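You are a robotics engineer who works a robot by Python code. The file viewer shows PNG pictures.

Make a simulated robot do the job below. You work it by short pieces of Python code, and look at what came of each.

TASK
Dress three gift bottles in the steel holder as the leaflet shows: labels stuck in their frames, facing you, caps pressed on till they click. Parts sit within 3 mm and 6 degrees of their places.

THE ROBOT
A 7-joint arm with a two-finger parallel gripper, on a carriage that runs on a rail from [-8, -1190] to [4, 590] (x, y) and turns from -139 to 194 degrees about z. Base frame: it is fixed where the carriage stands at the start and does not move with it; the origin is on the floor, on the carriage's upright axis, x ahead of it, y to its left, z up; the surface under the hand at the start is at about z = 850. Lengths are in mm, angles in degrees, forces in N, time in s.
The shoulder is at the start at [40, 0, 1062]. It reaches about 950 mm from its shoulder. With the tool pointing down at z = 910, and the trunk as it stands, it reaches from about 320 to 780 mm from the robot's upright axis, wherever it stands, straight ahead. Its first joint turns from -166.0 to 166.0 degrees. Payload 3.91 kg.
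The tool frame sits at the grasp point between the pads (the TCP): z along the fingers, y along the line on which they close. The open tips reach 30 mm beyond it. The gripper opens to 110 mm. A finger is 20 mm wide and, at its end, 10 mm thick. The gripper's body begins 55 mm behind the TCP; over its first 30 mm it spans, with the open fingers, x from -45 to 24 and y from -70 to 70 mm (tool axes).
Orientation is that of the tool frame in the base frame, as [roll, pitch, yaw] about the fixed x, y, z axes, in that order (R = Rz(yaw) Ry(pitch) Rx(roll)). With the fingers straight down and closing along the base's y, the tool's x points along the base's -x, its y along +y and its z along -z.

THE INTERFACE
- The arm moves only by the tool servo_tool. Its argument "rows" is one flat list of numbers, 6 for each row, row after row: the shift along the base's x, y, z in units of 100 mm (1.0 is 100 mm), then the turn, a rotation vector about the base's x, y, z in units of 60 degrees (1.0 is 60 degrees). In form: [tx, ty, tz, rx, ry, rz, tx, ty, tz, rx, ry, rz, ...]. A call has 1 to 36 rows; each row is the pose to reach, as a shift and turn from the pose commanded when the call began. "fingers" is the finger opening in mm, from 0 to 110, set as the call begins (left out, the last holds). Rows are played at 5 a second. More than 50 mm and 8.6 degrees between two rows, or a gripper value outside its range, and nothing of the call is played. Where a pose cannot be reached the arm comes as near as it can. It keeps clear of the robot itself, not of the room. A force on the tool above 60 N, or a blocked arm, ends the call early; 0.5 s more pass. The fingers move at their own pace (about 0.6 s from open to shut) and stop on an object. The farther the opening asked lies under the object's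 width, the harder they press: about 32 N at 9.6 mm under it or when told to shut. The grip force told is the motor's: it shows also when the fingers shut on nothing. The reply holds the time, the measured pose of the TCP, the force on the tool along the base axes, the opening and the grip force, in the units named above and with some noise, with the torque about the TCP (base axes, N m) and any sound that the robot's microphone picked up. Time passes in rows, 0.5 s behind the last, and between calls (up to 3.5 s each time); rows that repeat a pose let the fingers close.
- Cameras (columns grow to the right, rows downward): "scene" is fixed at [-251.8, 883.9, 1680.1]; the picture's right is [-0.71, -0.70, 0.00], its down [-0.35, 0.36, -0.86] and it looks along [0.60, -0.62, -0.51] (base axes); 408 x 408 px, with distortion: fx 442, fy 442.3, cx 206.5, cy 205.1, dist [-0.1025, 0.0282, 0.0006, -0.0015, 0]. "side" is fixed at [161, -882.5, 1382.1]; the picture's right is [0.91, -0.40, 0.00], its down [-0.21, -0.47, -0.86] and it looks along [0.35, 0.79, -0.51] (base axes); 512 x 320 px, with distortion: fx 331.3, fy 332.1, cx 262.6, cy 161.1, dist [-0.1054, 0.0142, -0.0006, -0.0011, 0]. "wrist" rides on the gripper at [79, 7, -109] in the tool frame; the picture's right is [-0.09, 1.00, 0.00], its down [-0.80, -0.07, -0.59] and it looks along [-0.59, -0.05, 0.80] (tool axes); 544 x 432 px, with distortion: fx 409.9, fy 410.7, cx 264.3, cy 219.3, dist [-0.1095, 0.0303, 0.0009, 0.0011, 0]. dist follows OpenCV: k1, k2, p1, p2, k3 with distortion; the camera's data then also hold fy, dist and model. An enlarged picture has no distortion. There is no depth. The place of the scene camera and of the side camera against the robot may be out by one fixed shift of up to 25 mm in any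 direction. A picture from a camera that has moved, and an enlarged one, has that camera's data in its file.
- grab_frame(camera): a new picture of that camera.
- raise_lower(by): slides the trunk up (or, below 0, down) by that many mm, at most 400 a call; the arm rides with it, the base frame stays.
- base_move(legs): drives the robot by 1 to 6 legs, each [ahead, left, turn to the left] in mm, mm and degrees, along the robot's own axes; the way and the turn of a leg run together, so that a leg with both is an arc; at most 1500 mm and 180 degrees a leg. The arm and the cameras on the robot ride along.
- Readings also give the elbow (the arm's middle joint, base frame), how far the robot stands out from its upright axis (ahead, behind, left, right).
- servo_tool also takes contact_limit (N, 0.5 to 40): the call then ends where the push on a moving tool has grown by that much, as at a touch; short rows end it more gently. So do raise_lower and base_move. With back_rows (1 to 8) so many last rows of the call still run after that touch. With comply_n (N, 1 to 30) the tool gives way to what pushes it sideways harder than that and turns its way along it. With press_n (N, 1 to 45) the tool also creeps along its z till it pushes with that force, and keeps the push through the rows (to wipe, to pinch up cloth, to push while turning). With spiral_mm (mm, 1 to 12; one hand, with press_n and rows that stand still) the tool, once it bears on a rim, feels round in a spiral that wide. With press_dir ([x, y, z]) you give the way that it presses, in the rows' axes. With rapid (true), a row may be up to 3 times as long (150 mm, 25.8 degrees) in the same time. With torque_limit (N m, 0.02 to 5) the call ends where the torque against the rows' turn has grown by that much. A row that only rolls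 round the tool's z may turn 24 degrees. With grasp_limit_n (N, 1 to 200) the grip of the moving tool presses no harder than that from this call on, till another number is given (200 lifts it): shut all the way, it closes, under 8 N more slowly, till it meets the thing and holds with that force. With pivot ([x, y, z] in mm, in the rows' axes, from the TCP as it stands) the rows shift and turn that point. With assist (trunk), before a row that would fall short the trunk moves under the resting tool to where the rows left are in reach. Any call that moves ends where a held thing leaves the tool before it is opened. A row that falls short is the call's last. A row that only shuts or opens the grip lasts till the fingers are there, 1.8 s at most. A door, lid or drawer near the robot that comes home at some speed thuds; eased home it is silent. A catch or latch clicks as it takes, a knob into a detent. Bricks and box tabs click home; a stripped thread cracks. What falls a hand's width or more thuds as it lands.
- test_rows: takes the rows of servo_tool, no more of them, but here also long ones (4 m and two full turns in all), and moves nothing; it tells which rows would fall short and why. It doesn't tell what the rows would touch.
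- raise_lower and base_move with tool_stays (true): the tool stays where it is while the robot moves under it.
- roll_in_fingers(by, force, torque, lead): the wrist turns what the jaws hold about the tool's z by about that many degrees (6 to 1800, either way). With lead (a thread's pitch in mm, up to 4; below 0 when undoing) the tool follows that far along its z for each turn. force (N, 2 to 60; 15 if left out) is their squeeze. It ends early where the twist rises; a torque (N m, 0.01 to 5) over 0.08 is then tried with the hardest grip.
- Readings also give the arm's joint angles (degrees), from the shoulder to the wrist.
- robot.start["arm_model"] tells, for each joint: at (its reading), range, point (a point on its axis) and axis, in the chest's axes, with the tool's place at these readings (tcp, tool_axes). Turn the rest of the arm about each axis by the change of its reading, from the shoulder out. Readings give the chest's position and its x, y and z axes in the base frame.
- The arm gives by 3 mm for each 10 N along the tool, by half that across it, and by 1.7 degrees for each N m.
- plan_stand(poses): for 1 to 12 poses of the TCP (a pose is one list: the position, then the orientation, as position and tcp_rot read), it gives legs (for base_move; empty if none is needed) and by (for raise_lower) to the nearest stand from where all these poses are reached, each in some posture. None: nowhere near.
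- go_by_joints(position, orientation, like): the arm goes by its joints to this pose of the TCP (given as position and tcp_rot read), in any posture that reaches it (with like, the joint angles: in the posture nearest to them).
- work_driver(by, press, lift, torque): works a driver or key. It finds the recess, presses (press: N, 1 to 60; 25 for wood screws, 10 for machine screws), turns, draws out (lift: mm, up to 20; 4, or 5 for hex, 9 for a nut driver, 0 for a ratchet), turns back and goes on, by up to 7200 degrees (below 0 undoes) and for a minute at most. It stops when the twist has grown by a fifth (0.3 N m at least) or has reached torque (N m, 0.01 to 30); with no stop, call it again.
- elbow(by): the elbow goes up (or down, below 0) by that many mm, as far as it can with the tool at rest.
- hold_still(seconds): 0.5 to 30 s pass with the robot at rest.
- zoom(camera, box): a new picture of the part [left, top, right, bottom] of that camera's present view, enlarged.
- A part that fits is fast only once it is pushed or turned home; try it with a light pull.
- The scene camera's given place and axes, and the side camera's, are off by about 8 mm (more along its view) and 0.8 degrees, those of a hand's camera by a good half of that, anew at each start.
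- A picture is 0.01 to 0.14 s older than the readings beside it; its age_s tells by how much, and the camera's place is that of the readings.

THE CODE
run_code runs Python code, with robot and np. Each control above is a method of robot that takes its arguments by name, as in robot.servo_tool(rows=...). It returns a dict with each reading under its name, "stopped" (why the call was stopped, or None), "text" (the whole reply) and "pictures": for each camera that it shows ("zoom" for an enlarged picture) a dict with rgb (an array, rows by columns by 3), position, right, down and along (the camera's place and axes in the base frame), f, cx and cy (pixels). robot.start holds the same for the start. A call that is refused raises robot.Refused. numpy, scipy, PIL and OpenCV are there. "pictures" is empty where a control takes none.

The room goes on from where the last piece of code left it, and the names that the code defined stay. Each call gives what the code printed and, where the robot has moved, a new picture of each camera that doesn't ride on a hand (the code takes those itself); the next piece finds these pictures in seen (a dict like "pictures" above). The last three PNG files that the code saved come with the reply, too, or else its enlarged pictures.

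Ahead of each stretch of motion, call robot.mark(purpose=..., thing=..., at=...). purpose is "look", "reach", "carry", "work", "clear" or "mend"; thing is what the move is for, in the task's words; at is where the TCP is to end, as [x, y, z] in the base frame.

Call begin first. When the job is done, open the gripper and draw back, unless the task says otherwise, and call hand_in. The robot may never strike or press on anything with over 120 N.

Request:
begin()

```text
The code runs in /workdir/runs/start0.
time_s: 0.0
position: [336.3, -304.6, 1182.1]
tcp_rot: [-180.0, -0.1, 180.0]
force: [0.2, -0.5, -0.8]
moment: [0.02, -0.03, 0.02]
finger_gap: 110.1
gripper_force: 0.1
joint angles: [57.8, 4.5, 12.9, 99.6, -1.0, 76.0, -44.8]
elbow: [83.6, -52.2, 1435.5]
trunk travel left (down, up): [-507.0, 83.0]
robot x, y, heading: [0.0, -1.1, 0.2]
stands out: [392.0, 209.0, 800.0, 1401.0]
chest position: [0.1, 0.8, 1061.1]
chest axes: [[1.0, 0.0, 0.0], [0.0, 1.0, 0.0], [0.0, 0.0, 1.0]]
at 0 s; pictures: scene, side
```

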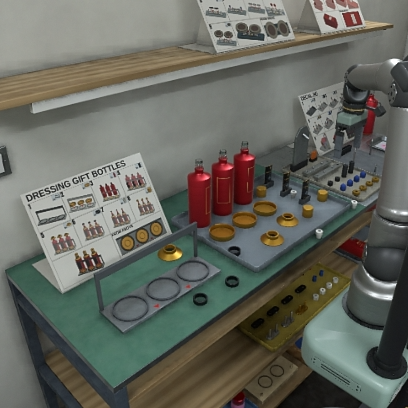

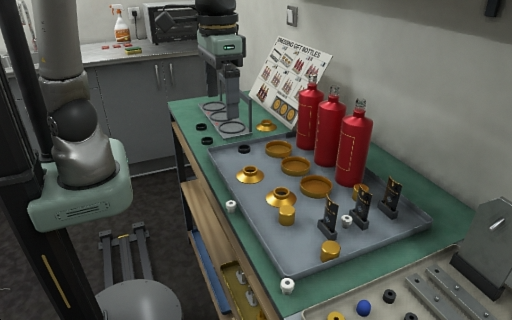

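```python
from PIL import Image
import cv2, json
print(robot.start.keys())
print(robot.start['arm_model'])
for k,v in robot.start['pictures'].items():
    print(k,{a:b for a,b in v.items() if a!='rgb'})
def sv(p,name,scale=1):
    im=Image.fromarray(np.asarray(p['rgb']).astype(np.uint8))
    if scale!=1: im=im.resize((int(im.width*scale),int(im.height*scale)),Image.LANCZOS)
    im.save(name)
r=robot.zoom(camera='scene',box=[15,145,180,310]); z=r['pictures']['zoom']; print(z['rgb'].shape,{a:b for a,b in z.items() if a!='rgb'}); sv(z,'z1.png',2)
r=robot.zoom(camera='side',box=[235,25,345,135]); z=r['pictures']['zoom']; print(z['rgb'].shape); sv(z,'z2.png',2)
r=robot.grab_frame(camera='wrist'); z=r['pictures']['wrist']; sv(z,'w.png',2); print({a:b for a,b in z.items() if a!='rgb'})
```

```text
dict_keys(['stopped', 'text', 'time_s', 'position', 'tcp_rot', 'force', 'moment', 'finger_gap', 'gripper_force', 'joint angles', 'elbow', 'trunk travel left (down, up)', 'robot x, y, heading', 'stands out', 'chest position', 'chest axes', 'pictures', 'arm_model'])
{'at': [57.81, 4.52, 12.85, 99.55, -1.04, 76.03, -44.78], 'range': [[-164.0, 164.0], [-84.0, 118.0], [-147.0, 147.0], [2.0, 147.0], [-164.0, 164.0], [-115.0, 115.0], [-172.0, 172.0]], 'point': [[40.0, 0.0, -160.0], [40.0, 0.0, 0.0], [44.8, -7.6, 113.6], [82.7, -52.0, 375.9], [168.0, -137.6, 384.8], [336.8, -304.8, 325.7], [336.8, -304.8, 255.7]], 'axis': [[0.0, 0.0, -1.0], [0.8463, 0.5327, 0.0], [0.042, -0.0667, 0.9969], [0.707, 0.707, 0.0175], [0.6892, -0.6832, -0.2413], [0.704, 0.7102, 0.0], [0.0, -0.0001, -1.0]], 'slides': [False, False, False, False, False, False, False], 'tcp': [336.8, -304.8, 120.7], 'tool_axes': [[-1.0, -0.0005, 0.0], [-0.0005, 1.0, -0.0001], [0.0, -0.0001, -1.0]]}
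scene {'position': array([-251.8,  883.9, 1680.1]), 'right': array([-0.7131, -0.701 ,  0.    ]), 'down': array([-0.3541,  0.3602, -0.8631]), 'along': array([ 0.605 , -0.6155, -0.5051]), 'f': 442.0, 'cx': 206.5, 'cy': 205.1, 'fy': 442.3, 'dist': array([-0.1025,  0.0282,  0.0006, -0.0015,  0.    ]), 'model': 'radial', 'age_s': 0.074}
wrist {'position': array([ 257.5, -297.1, 1292.4]), 'right': array([8.730e-02, 9.962e-01, 3.000e-04]), 'down': array([ 0.8014, -0.0705,  0.5939]), 'along': array([ 0.5916, -0.0515, -0.8046]), 'f': 409.9, 'cx': 264.3, 'cy': 219.3, 'fy': 410.7, 'dist': array([-0.1095,  0.0303,  0.0009,  0.0011,  0.    ]), 'model': 'radial', 'age_s': 0.047}
side {'position': array([ 161. , -882.5, 1382.1]), 'right': array([ 0.9147, -0.4041,  0.    ]), 'down': array([-0.2056, -0.4653, -0.861 ]), 'along': array([ 0.3479,  0.7875, -0.5087]), 'f': 331.3, 'cx': 262.6, 'cy': 161.1, 'fy': 332.1, 'dist': array([-0.1054,  0.0142, -0.0006, -0.0011,  0.    ]), 'model': 'radial', 'age_s': 0.056}
(408, 408, 3) {'position': array([-251.8,  883.9, 1680.1]), 'right': array([-0.7131, -0.701 ,  0.    ]), 'down': array([-0.3541,  0.3602, -0.8631]), 'along': array([ 0.605 , -0.6155, -0.5051]), 'f': 1065.3, 'cx': 471.8, 'cy': 148.7, 'age_s': 0.074}
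(320, 512, 3)
{'position': array([ 257.5, -297.1, 1292.4]), 'right': array([8.730e-02, 9.962e-01, 3.000e-04]), 'down': array([ 0.8014, -0.0705,  0.5939]), 'along': array([ 0.5916, -0.0515, -0.8046]), 'f': 409.9, 'cx': 264.3, 'cy': 219.3, 'fy': 410.7, 'dist': array([-0.1095,  0.0303,  0.0009,  0.0011,  0.    ]), 'model': 'radial', 'age_s': 0.047}
at 0 s; pictures: z1.png, z2.png, w.png
```

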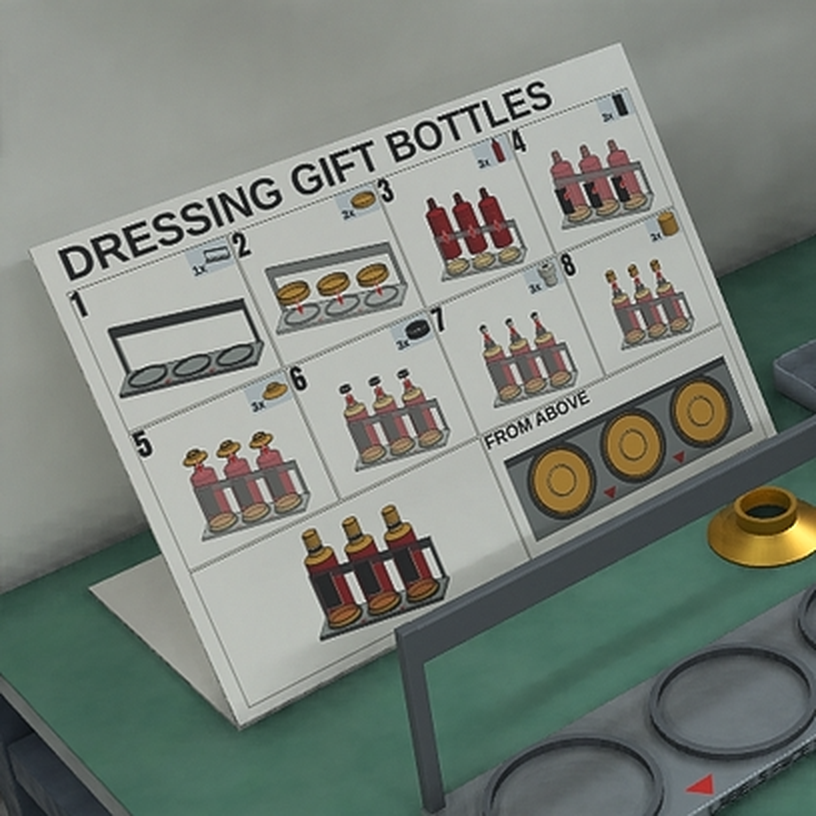

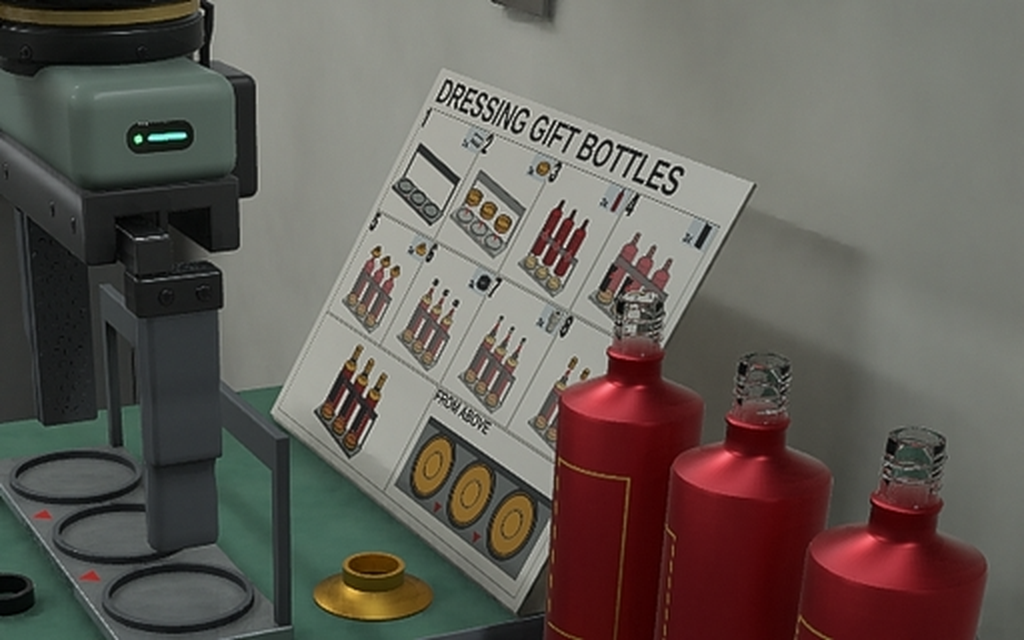

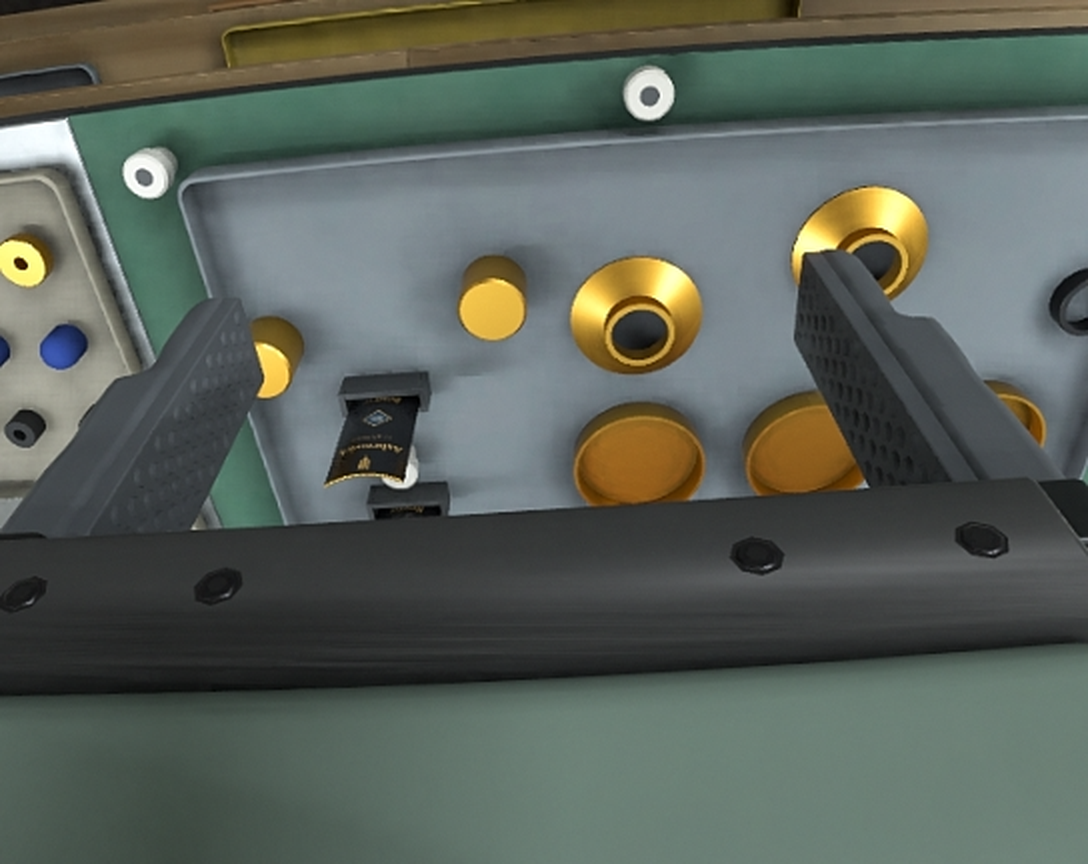

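```python
def zm(cam,box,name=None,scale=2):
    z=robot.zoom(camera=cam,box=[float(b) for b in box])['pictures']['zoom']
    if name: sv(z,name,scale)
    return z
zm('scene',[25,175,93,243],'z1.png',2.5)
zm('scene',[85,155,153,223],'z2.png',2.5)
zm('scene',[45,215,113,283],'z3.png',2.5)
```

```text
at 0 s; pictures: z1.png, z2.png, z3.png
```

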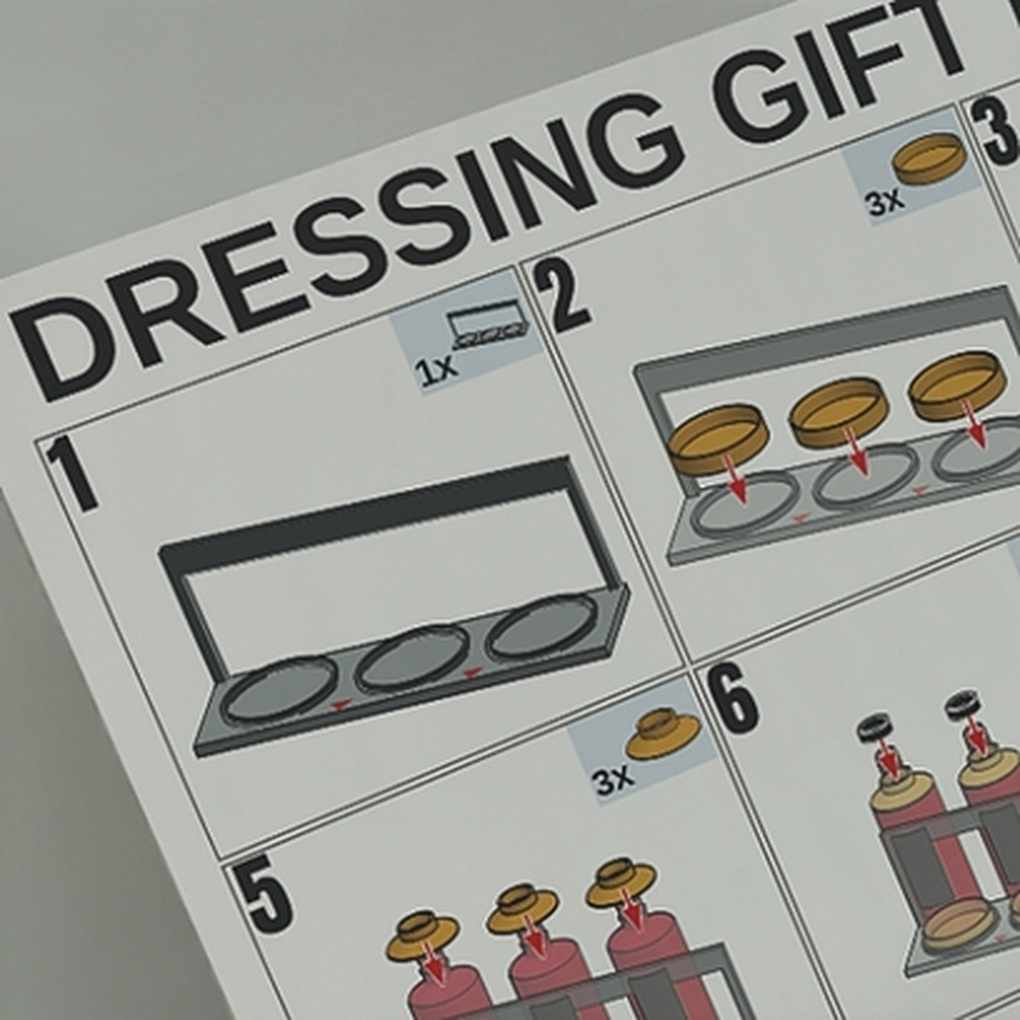

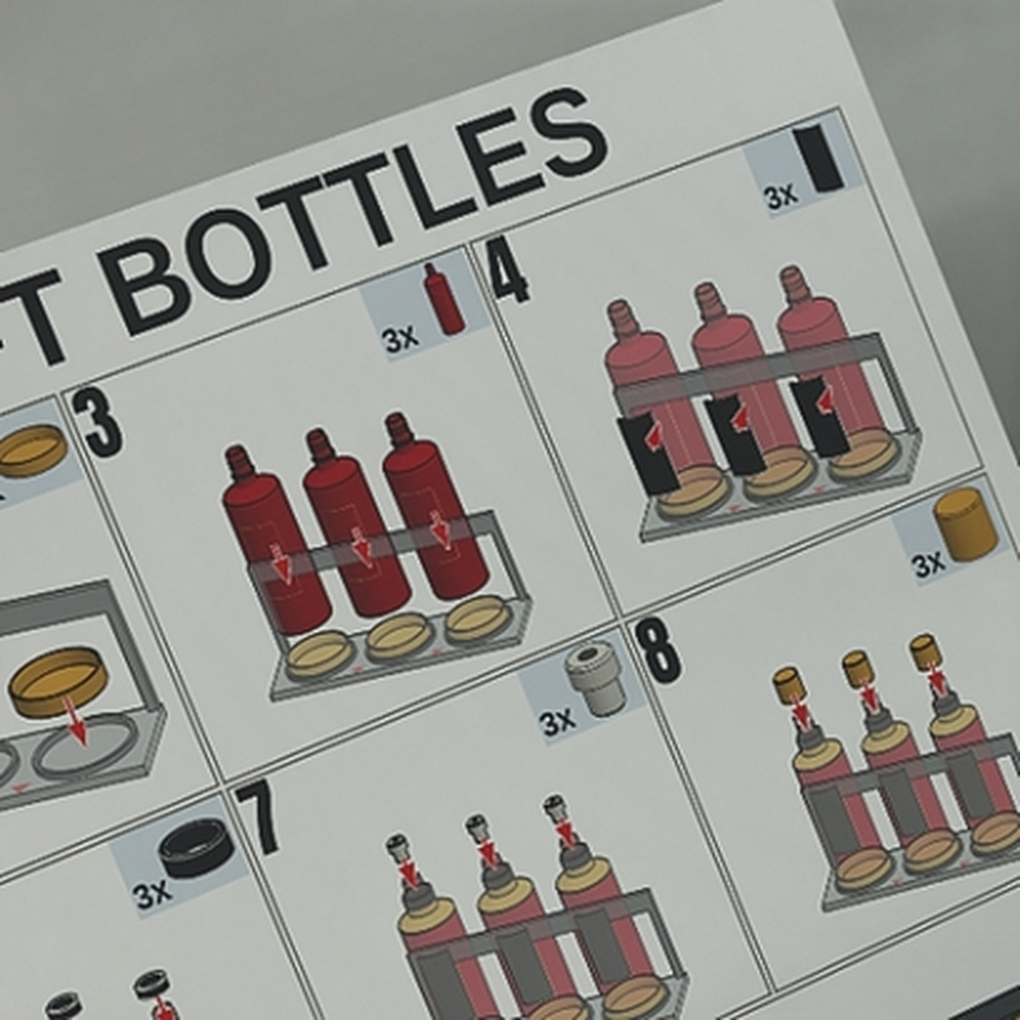

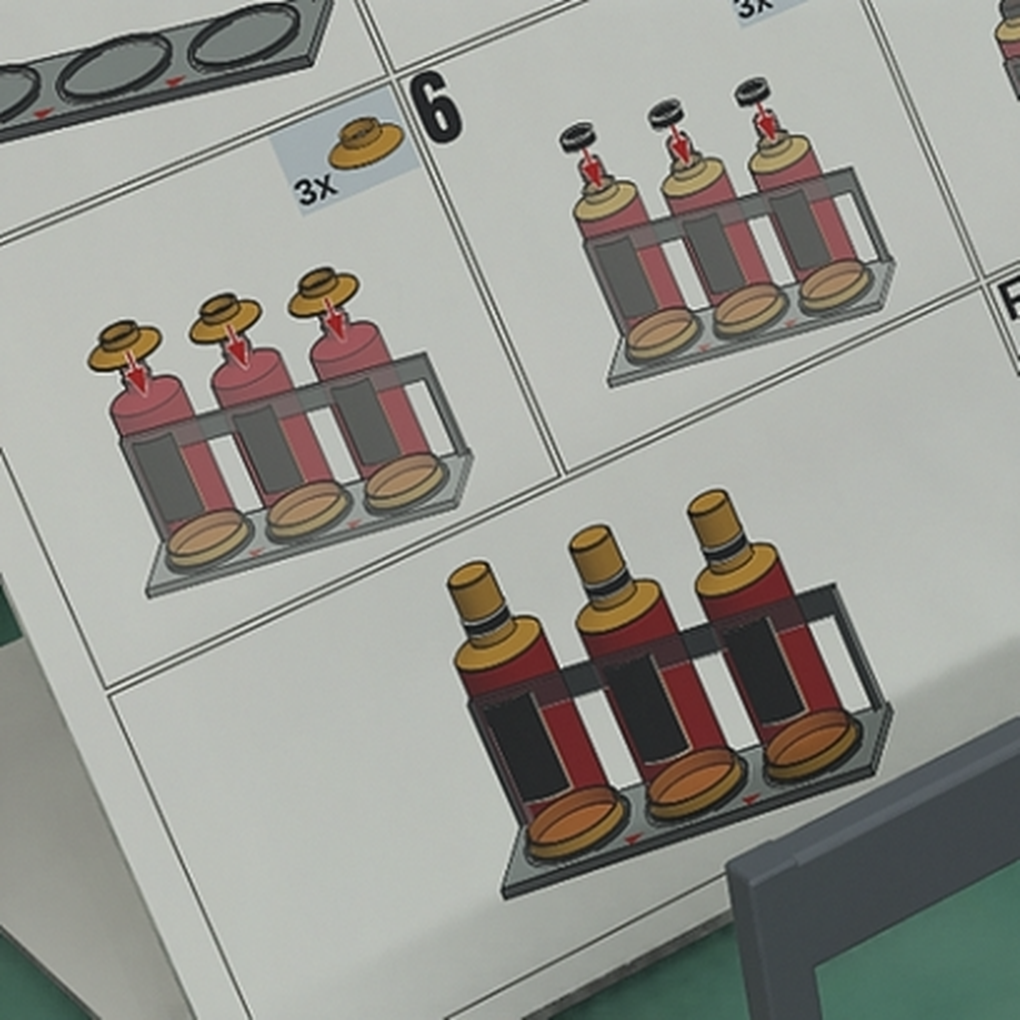

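```python
zm('scene',[105,190,173,258],'z1.png',2.5)
zm('scene',[85,215,250,345],'z2.png',2.5)
zm('scene',[170,125,340,295],'z3.png',2.5)
```

```text
at 0 s; pictures: z1.png, z2.png, z3.png
```

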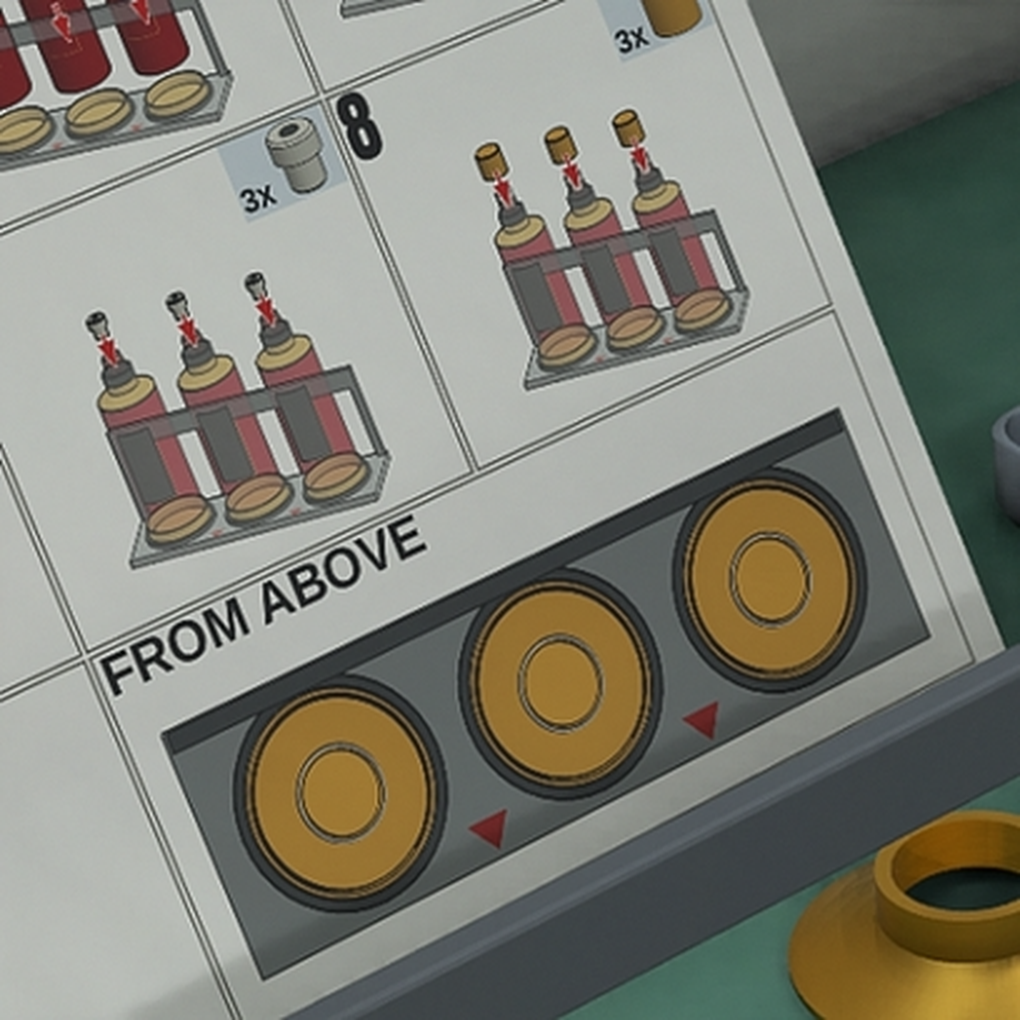

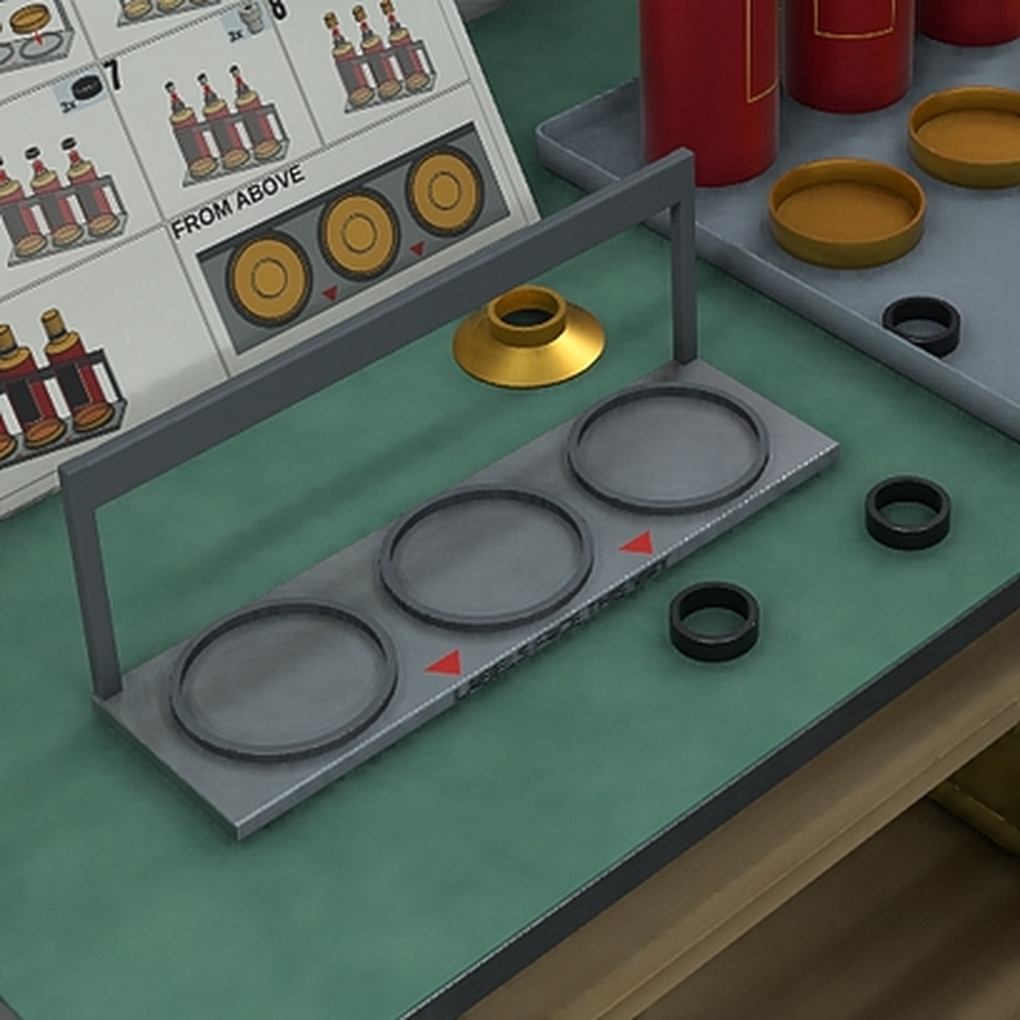

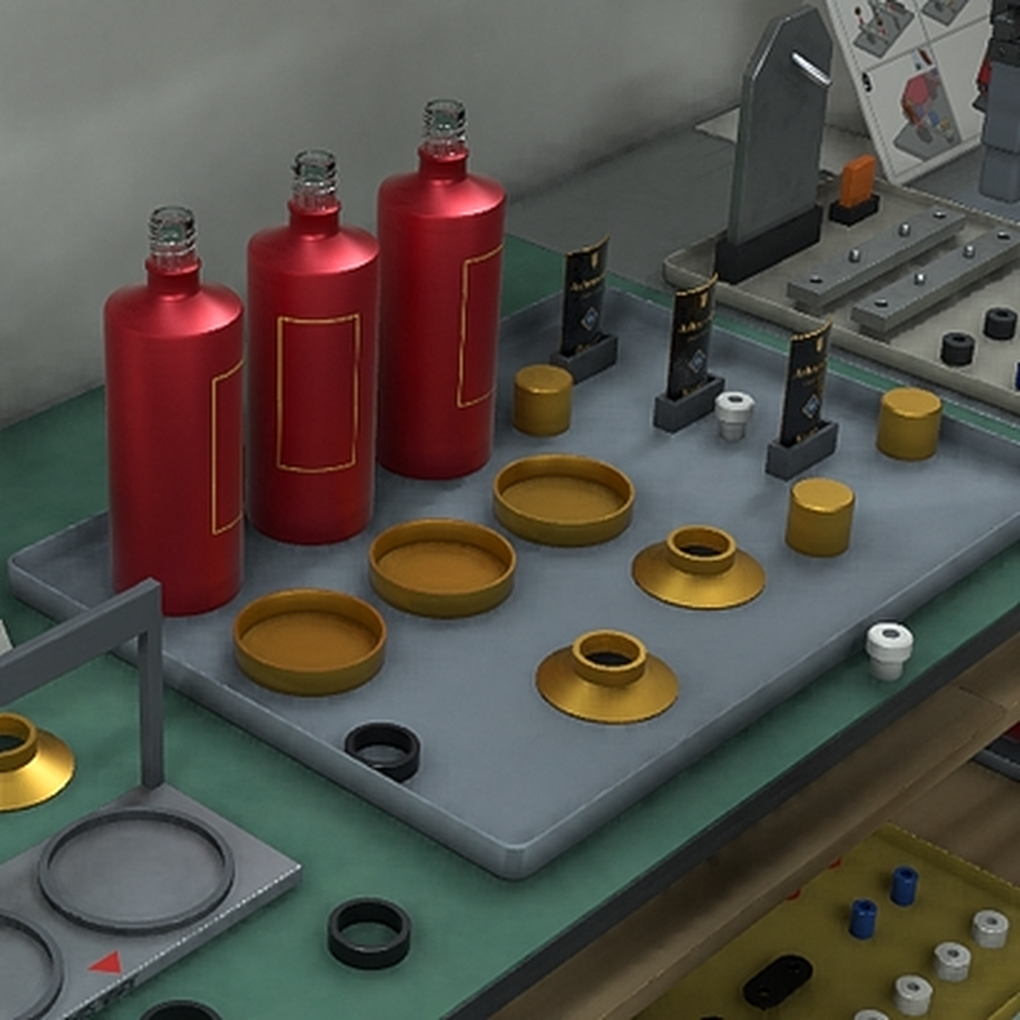

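```python
zm('side',[270,165,420,305],'z1.png',2.5)
zm('side',[270,65,400,195],'z2.png',2.5)
zm('side',[185,95,345,235],'z3.png',2.5)
```

```text
at 0 s; pictures: z1.png, z2.png, z3.png
```

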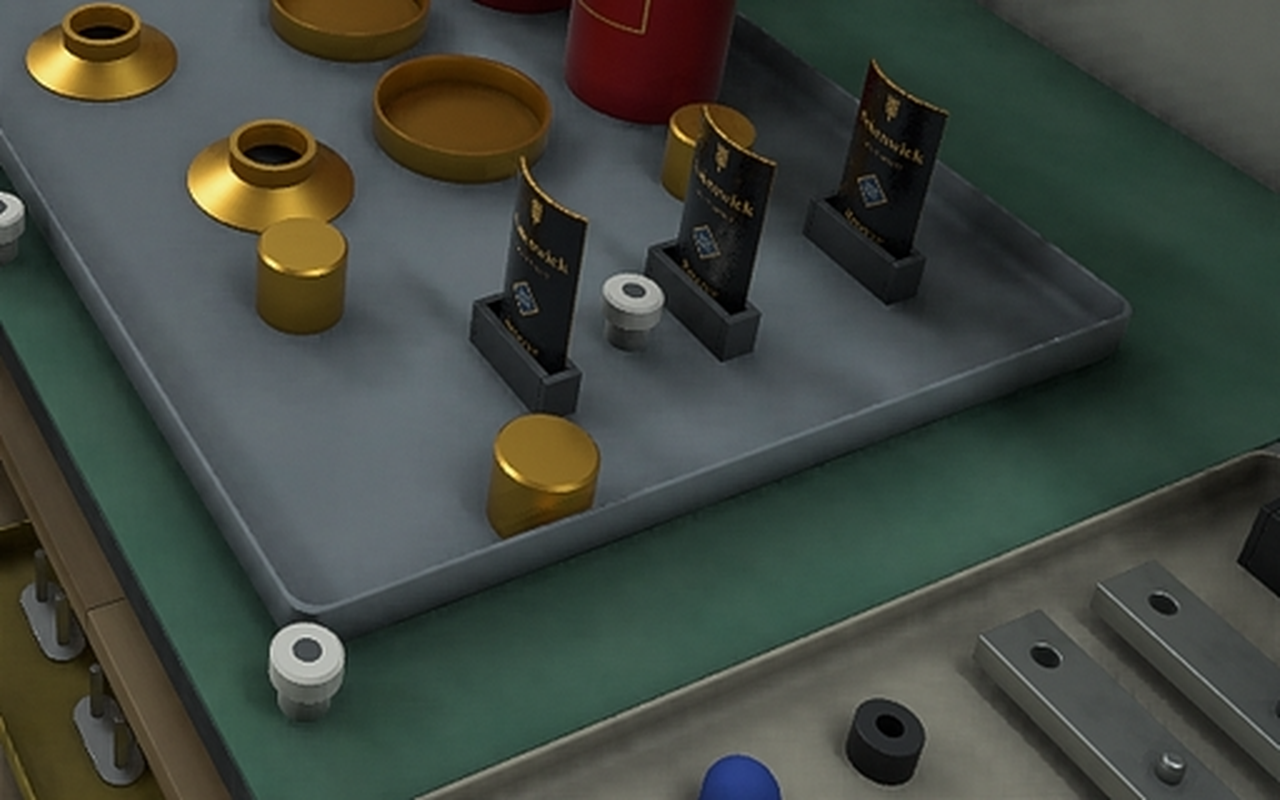

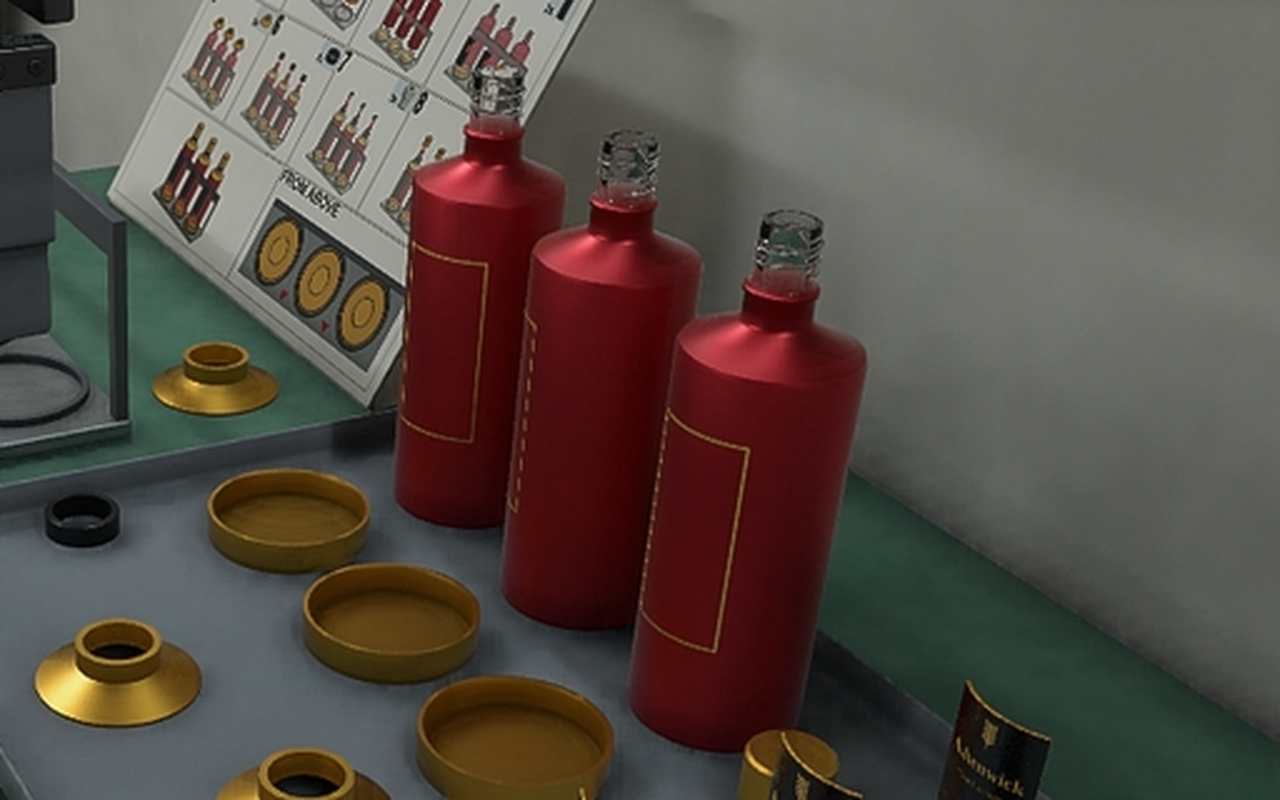

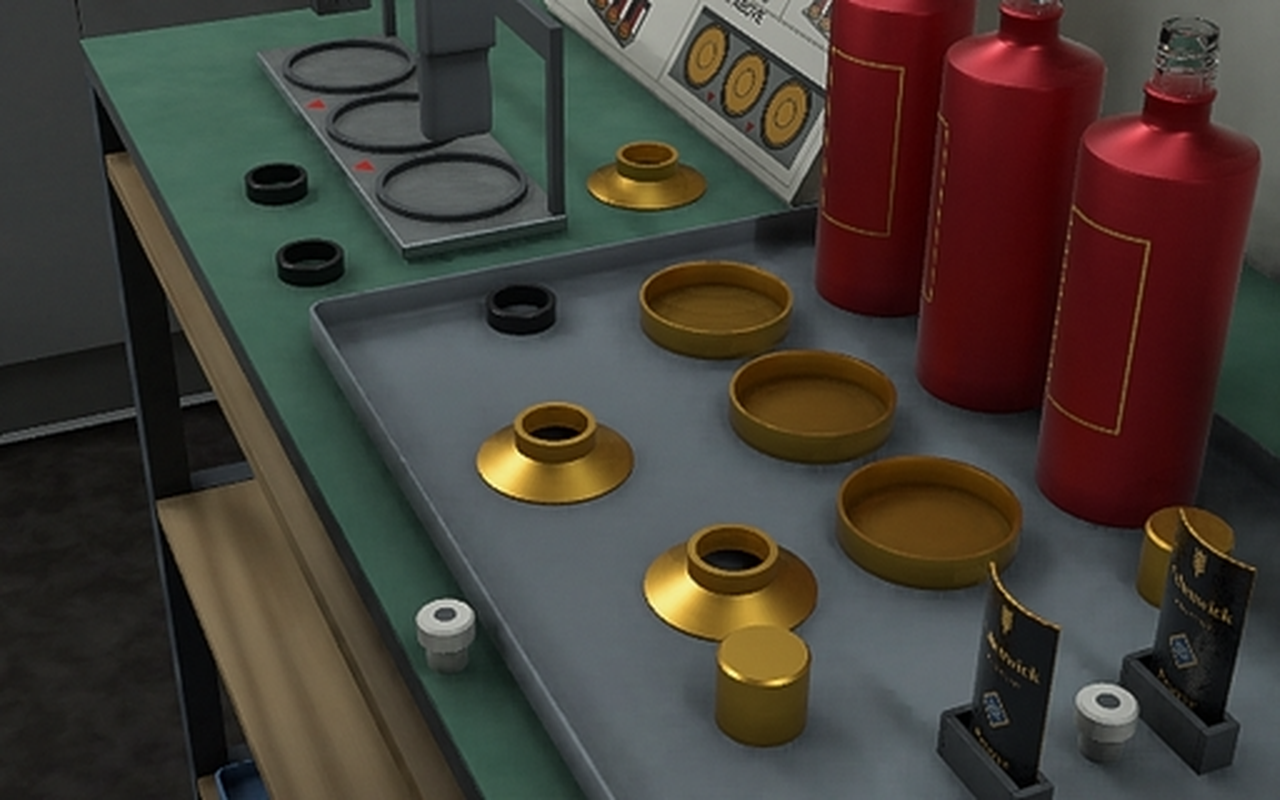

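```python
zm('side',[315,175,405,235],'z1.png',2.5)
zm('scene',[252,155,320,223],'z2.png',2.5)
zm('wrist',[140,160,260,270],'z3.png',2.2)
```

```text
at 0 s; pictures: z1.png, z2.png, z3.png
```

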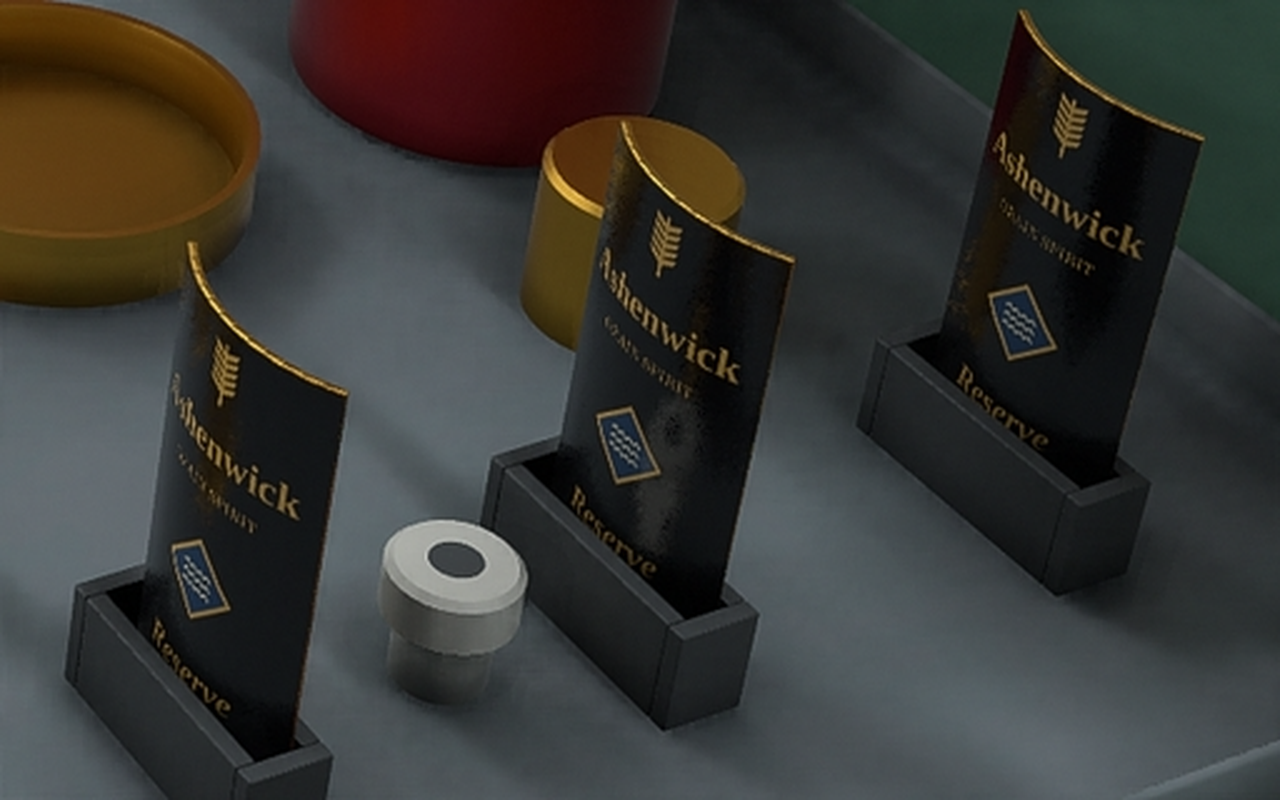

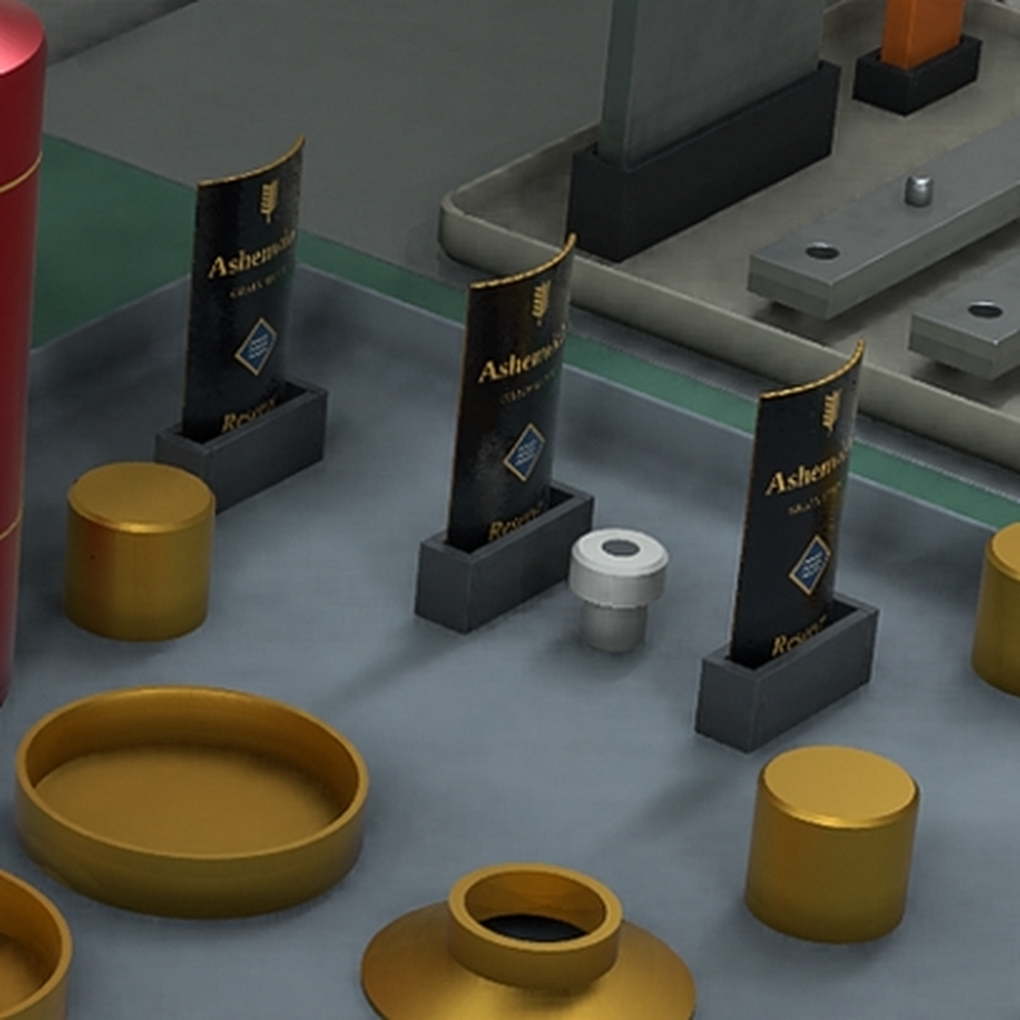

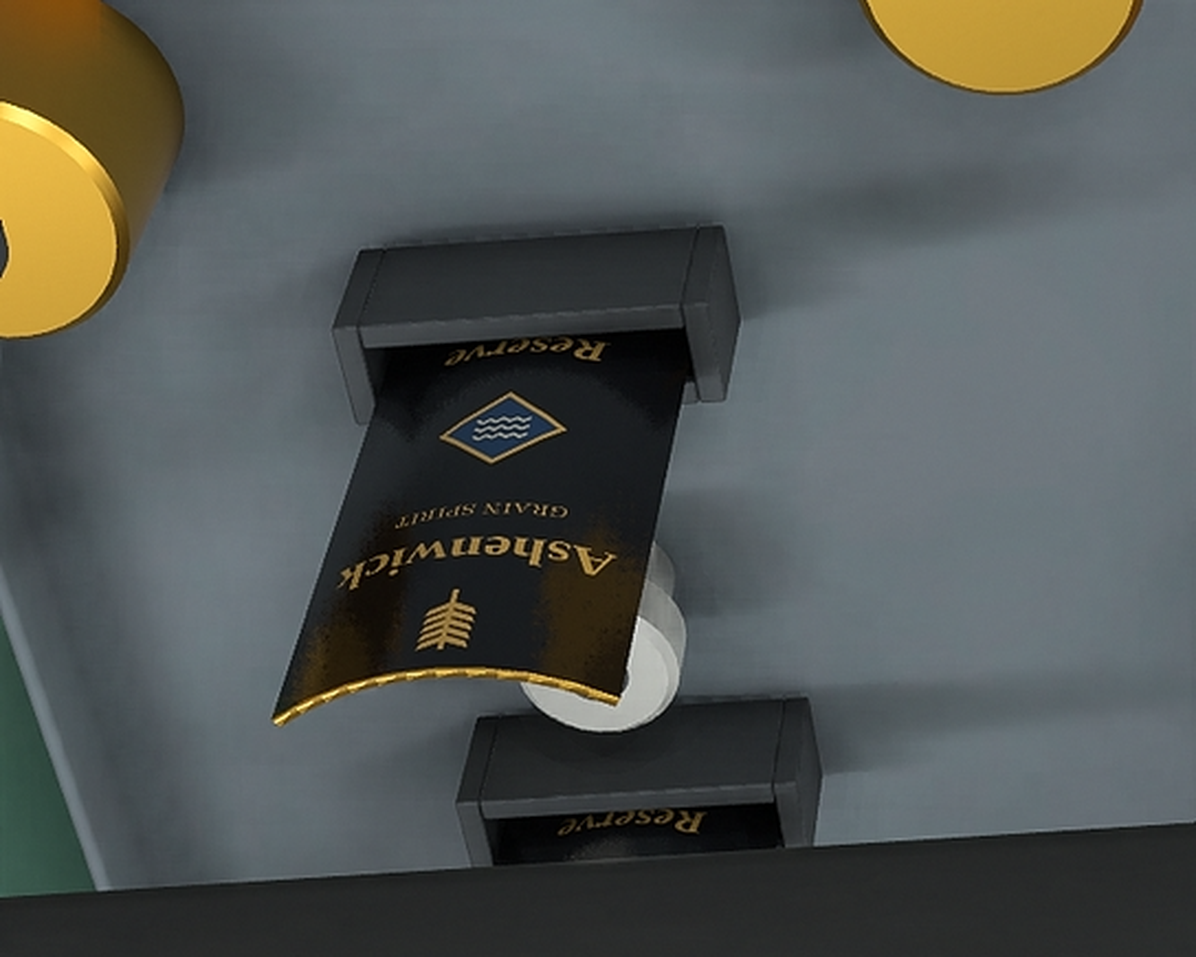

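```python
from scipy.spatial.transform import Rotation as Rot
from scipy.optimize import least_squares
from scipy import ndimage as ndi
import pickle, copy
def Rrpy(r): return Rot.from_euler('xyz',r,degrees=True).as_matrix()
def camR(p):
    M=np.array([p['right'],p['down'],p['along']],float).T
    u,s,vt=np.linalg.svd(M); return u@vt
SIZE={'scene':(408,408),'side':(512,320),'wrist':(544,432)}
F0={'scene':442.,'side':331.3,'wrist':409.9}
def mosaic(cam,box,k=4,kz=None):
    """undistorted pinhole picture at k x magnification, stitched from zooms"""
    W,H=SIZE[cam]; kz=kz or k
    bw,bh=W/kz,H/kz
    l,t,r,b=box
    nx=max(1,int(np.ceil((r-l-bw)/(bw*0.85)))+1); ny=max(1,int(np.ceil((b-t-bh)/(bh*0.85)))+1)
    xs=np.linspace(l,r-bw,nx) if nx>1 else [(l+r-bw)/2]; ys=np.linspace(t,b-bh,ny) if ny>1 else [(t+b-bh)/2]
    zs=[]
    for y in ys:
        for x in xs:
            x=min(max(x,0),W-bw); y=min(max(y,0),H-bh)
            zs.append(robot.zoom(camera=cam,box=[float(x),float(y),float(x+bw),float(y+bh)])['pictures']['zoom'])
    f=F0[cam]*k
    u0=min(-z['cx']/z['f'] for z in zs); u1=max((W-z['cx'])/z['f'] for z in zs)
    v0=min(-z['cy']/z['f'] for z in zs); v1=max((H-z['cy'])/z['f'] for z in zs)
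    cx=-u0*f; cy=-v0*f; w=int((u1-u0)*f); h=int((v1-v0)*f)
    acc=np.zeros((h,w,3),np.float32); ws=np.zeros((h,w),np.float32)
    wy=np.minimum(np.arange(H)+1,H-np.arange(H)); wx=np.minimum(np.arange(W)+1,W-np.arange(W))
    wt=(np.minimum(wy[:,None],wx[None,:]).astype(np.float32))**2
    for z in zs:
        s=f/z['f']; A=np.array([[s,0,cx-s*z['cx']],[0,s,cy-s*z['cy']]])
        im=cv2.warpAffine(np.asarray(z['rgb']).astype(np.float32),A,(w,h),flags=cv2.INTER_CUBIC,borderMode=cv2.BORDER_REPLICATE)
        ww=cv2.warpAffine(wt,A,(w,h),flags=cv2.INTER_LINEAR)
        acc+=im*ww[...,None]; ws+=ww
    rgb=np.clip(acc/np.maximum(ws,1e-6)[...,None],0,255).astype(np.uint8)
    Rm=Rot.from_matrix([camR(z) for z in zs]).mean().as_matrix()
    out=dict(cam=cam,rgb=rgb,f=f,cx=cx,cy=cy,pos=np.mean([z['position'] for z in zs],0),R=Rm,n=len(zs),
             spread=np.std([z['position'] for z in zs],0))
    return out
import time
t=time.time()
S0=mosaic('scene',[80,110,408,345],6); D0=mosaic('side',[160,20,470,320],6); W0=mosaic('wrist',[0,0,544,290],3)
print(time.time()-t)
for m in (S0,D0,W0): print(m['rgb'].shape,m['n'],m['spread'],m['f'],m['cx'],m['cy'])
sv(S0,'z1.png');sv(D0,'z2.png');sv(W0,'z3.png')
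```

```text
75.36423563957214
(1462, 2021, 3) 24 [8.52651283e-14 1.13686838e-13 6.82121026e-13] 2652.0 771.7869215526285 592.1910792289505
(1925, 1995, 3) 35 [0.00000000e+00 0.00000000e+00 6.82121026e-13] 1987.8000000000002 648.1155582206717 900.911813453735
(936, 1758, 3) 12 [0.00000000e+00 5.68434189e-14 2.27373675e-13] 1229.6999999999998 855.2261988620969 709.9298969072165
at 0 s; pictures: z2.png, z3.png
```

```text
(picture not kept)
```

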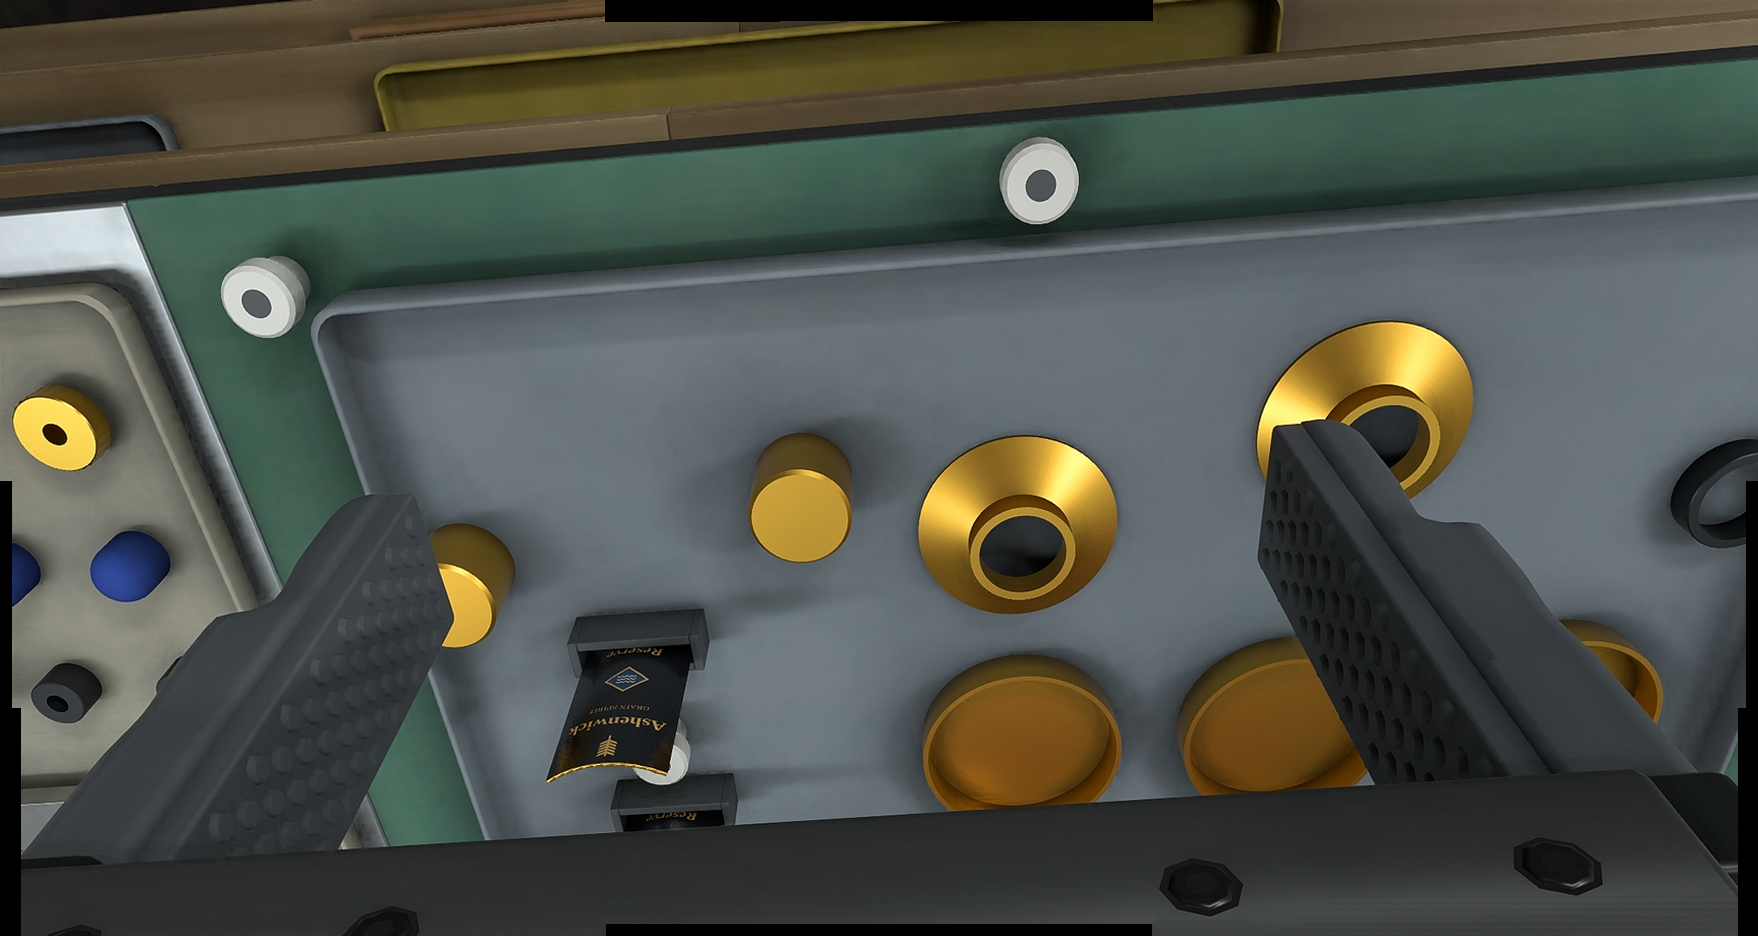

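```python
import os
print(os.getcwd())
def crop(m,box,name,scale=1,grid=50,overlay=None):
    l,t,r,b=[int(x) for x in box]
    H,W=m['rgb'].shape[:2]; l=max(l,0);t=max(t,0);r=min(r,W);b=min(b,H)
    im=cv2.resize(np.ascontiguousarray(m['rgb'][t:b,l:r]),None,fx=scale,fy=scale,interpolation=cv2.INTER_CUBIC)
    if overlay is not None:
        for pts,col in overlay:
            for q in np.atleast_2d(pts):
                if np.all(np.abs(q)<1e5):
                    x=(q[0]-l+.5)*scale-.5; y=(q[1]-t+.5)*scale-.5
                    cv2.circle(im,(int(round(x*16)),int(round(y*16))),16,col,-1,cv2.LINE_AA,4)
    if grid:
        for x in range((l//grid+1)*grid,r,grid):
            X=int((x-l+.5)*scale); cv2.line(im,(X,0),(X,8),(255,255,0),1); cv2.putText(im,str(x),(X-14,20),0,0.4,(255,255,0),1,cv2.LINE_AA)
        for y in range((t//grid+1)*grid,b,grid):
            Y=int((y-t+.5)*scale); cv2.line(im,(0,Y),(8,Y),(255,255,0),1); cv2.putText(im,str(y),(10,Y+4),0,0.4,(255,255,0),1,cv2.LINE_AA)
    if name: Image.fromarray(im).save(name)
    return im
crop(S0,[0,0,1900,1462],'a.png',1,100)
crop(D0,[0,300,1800,1800],'b.png',1,100)
```

```text
/workdir/runs/start0
at 0 s; pictures: a.png, b.png
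```

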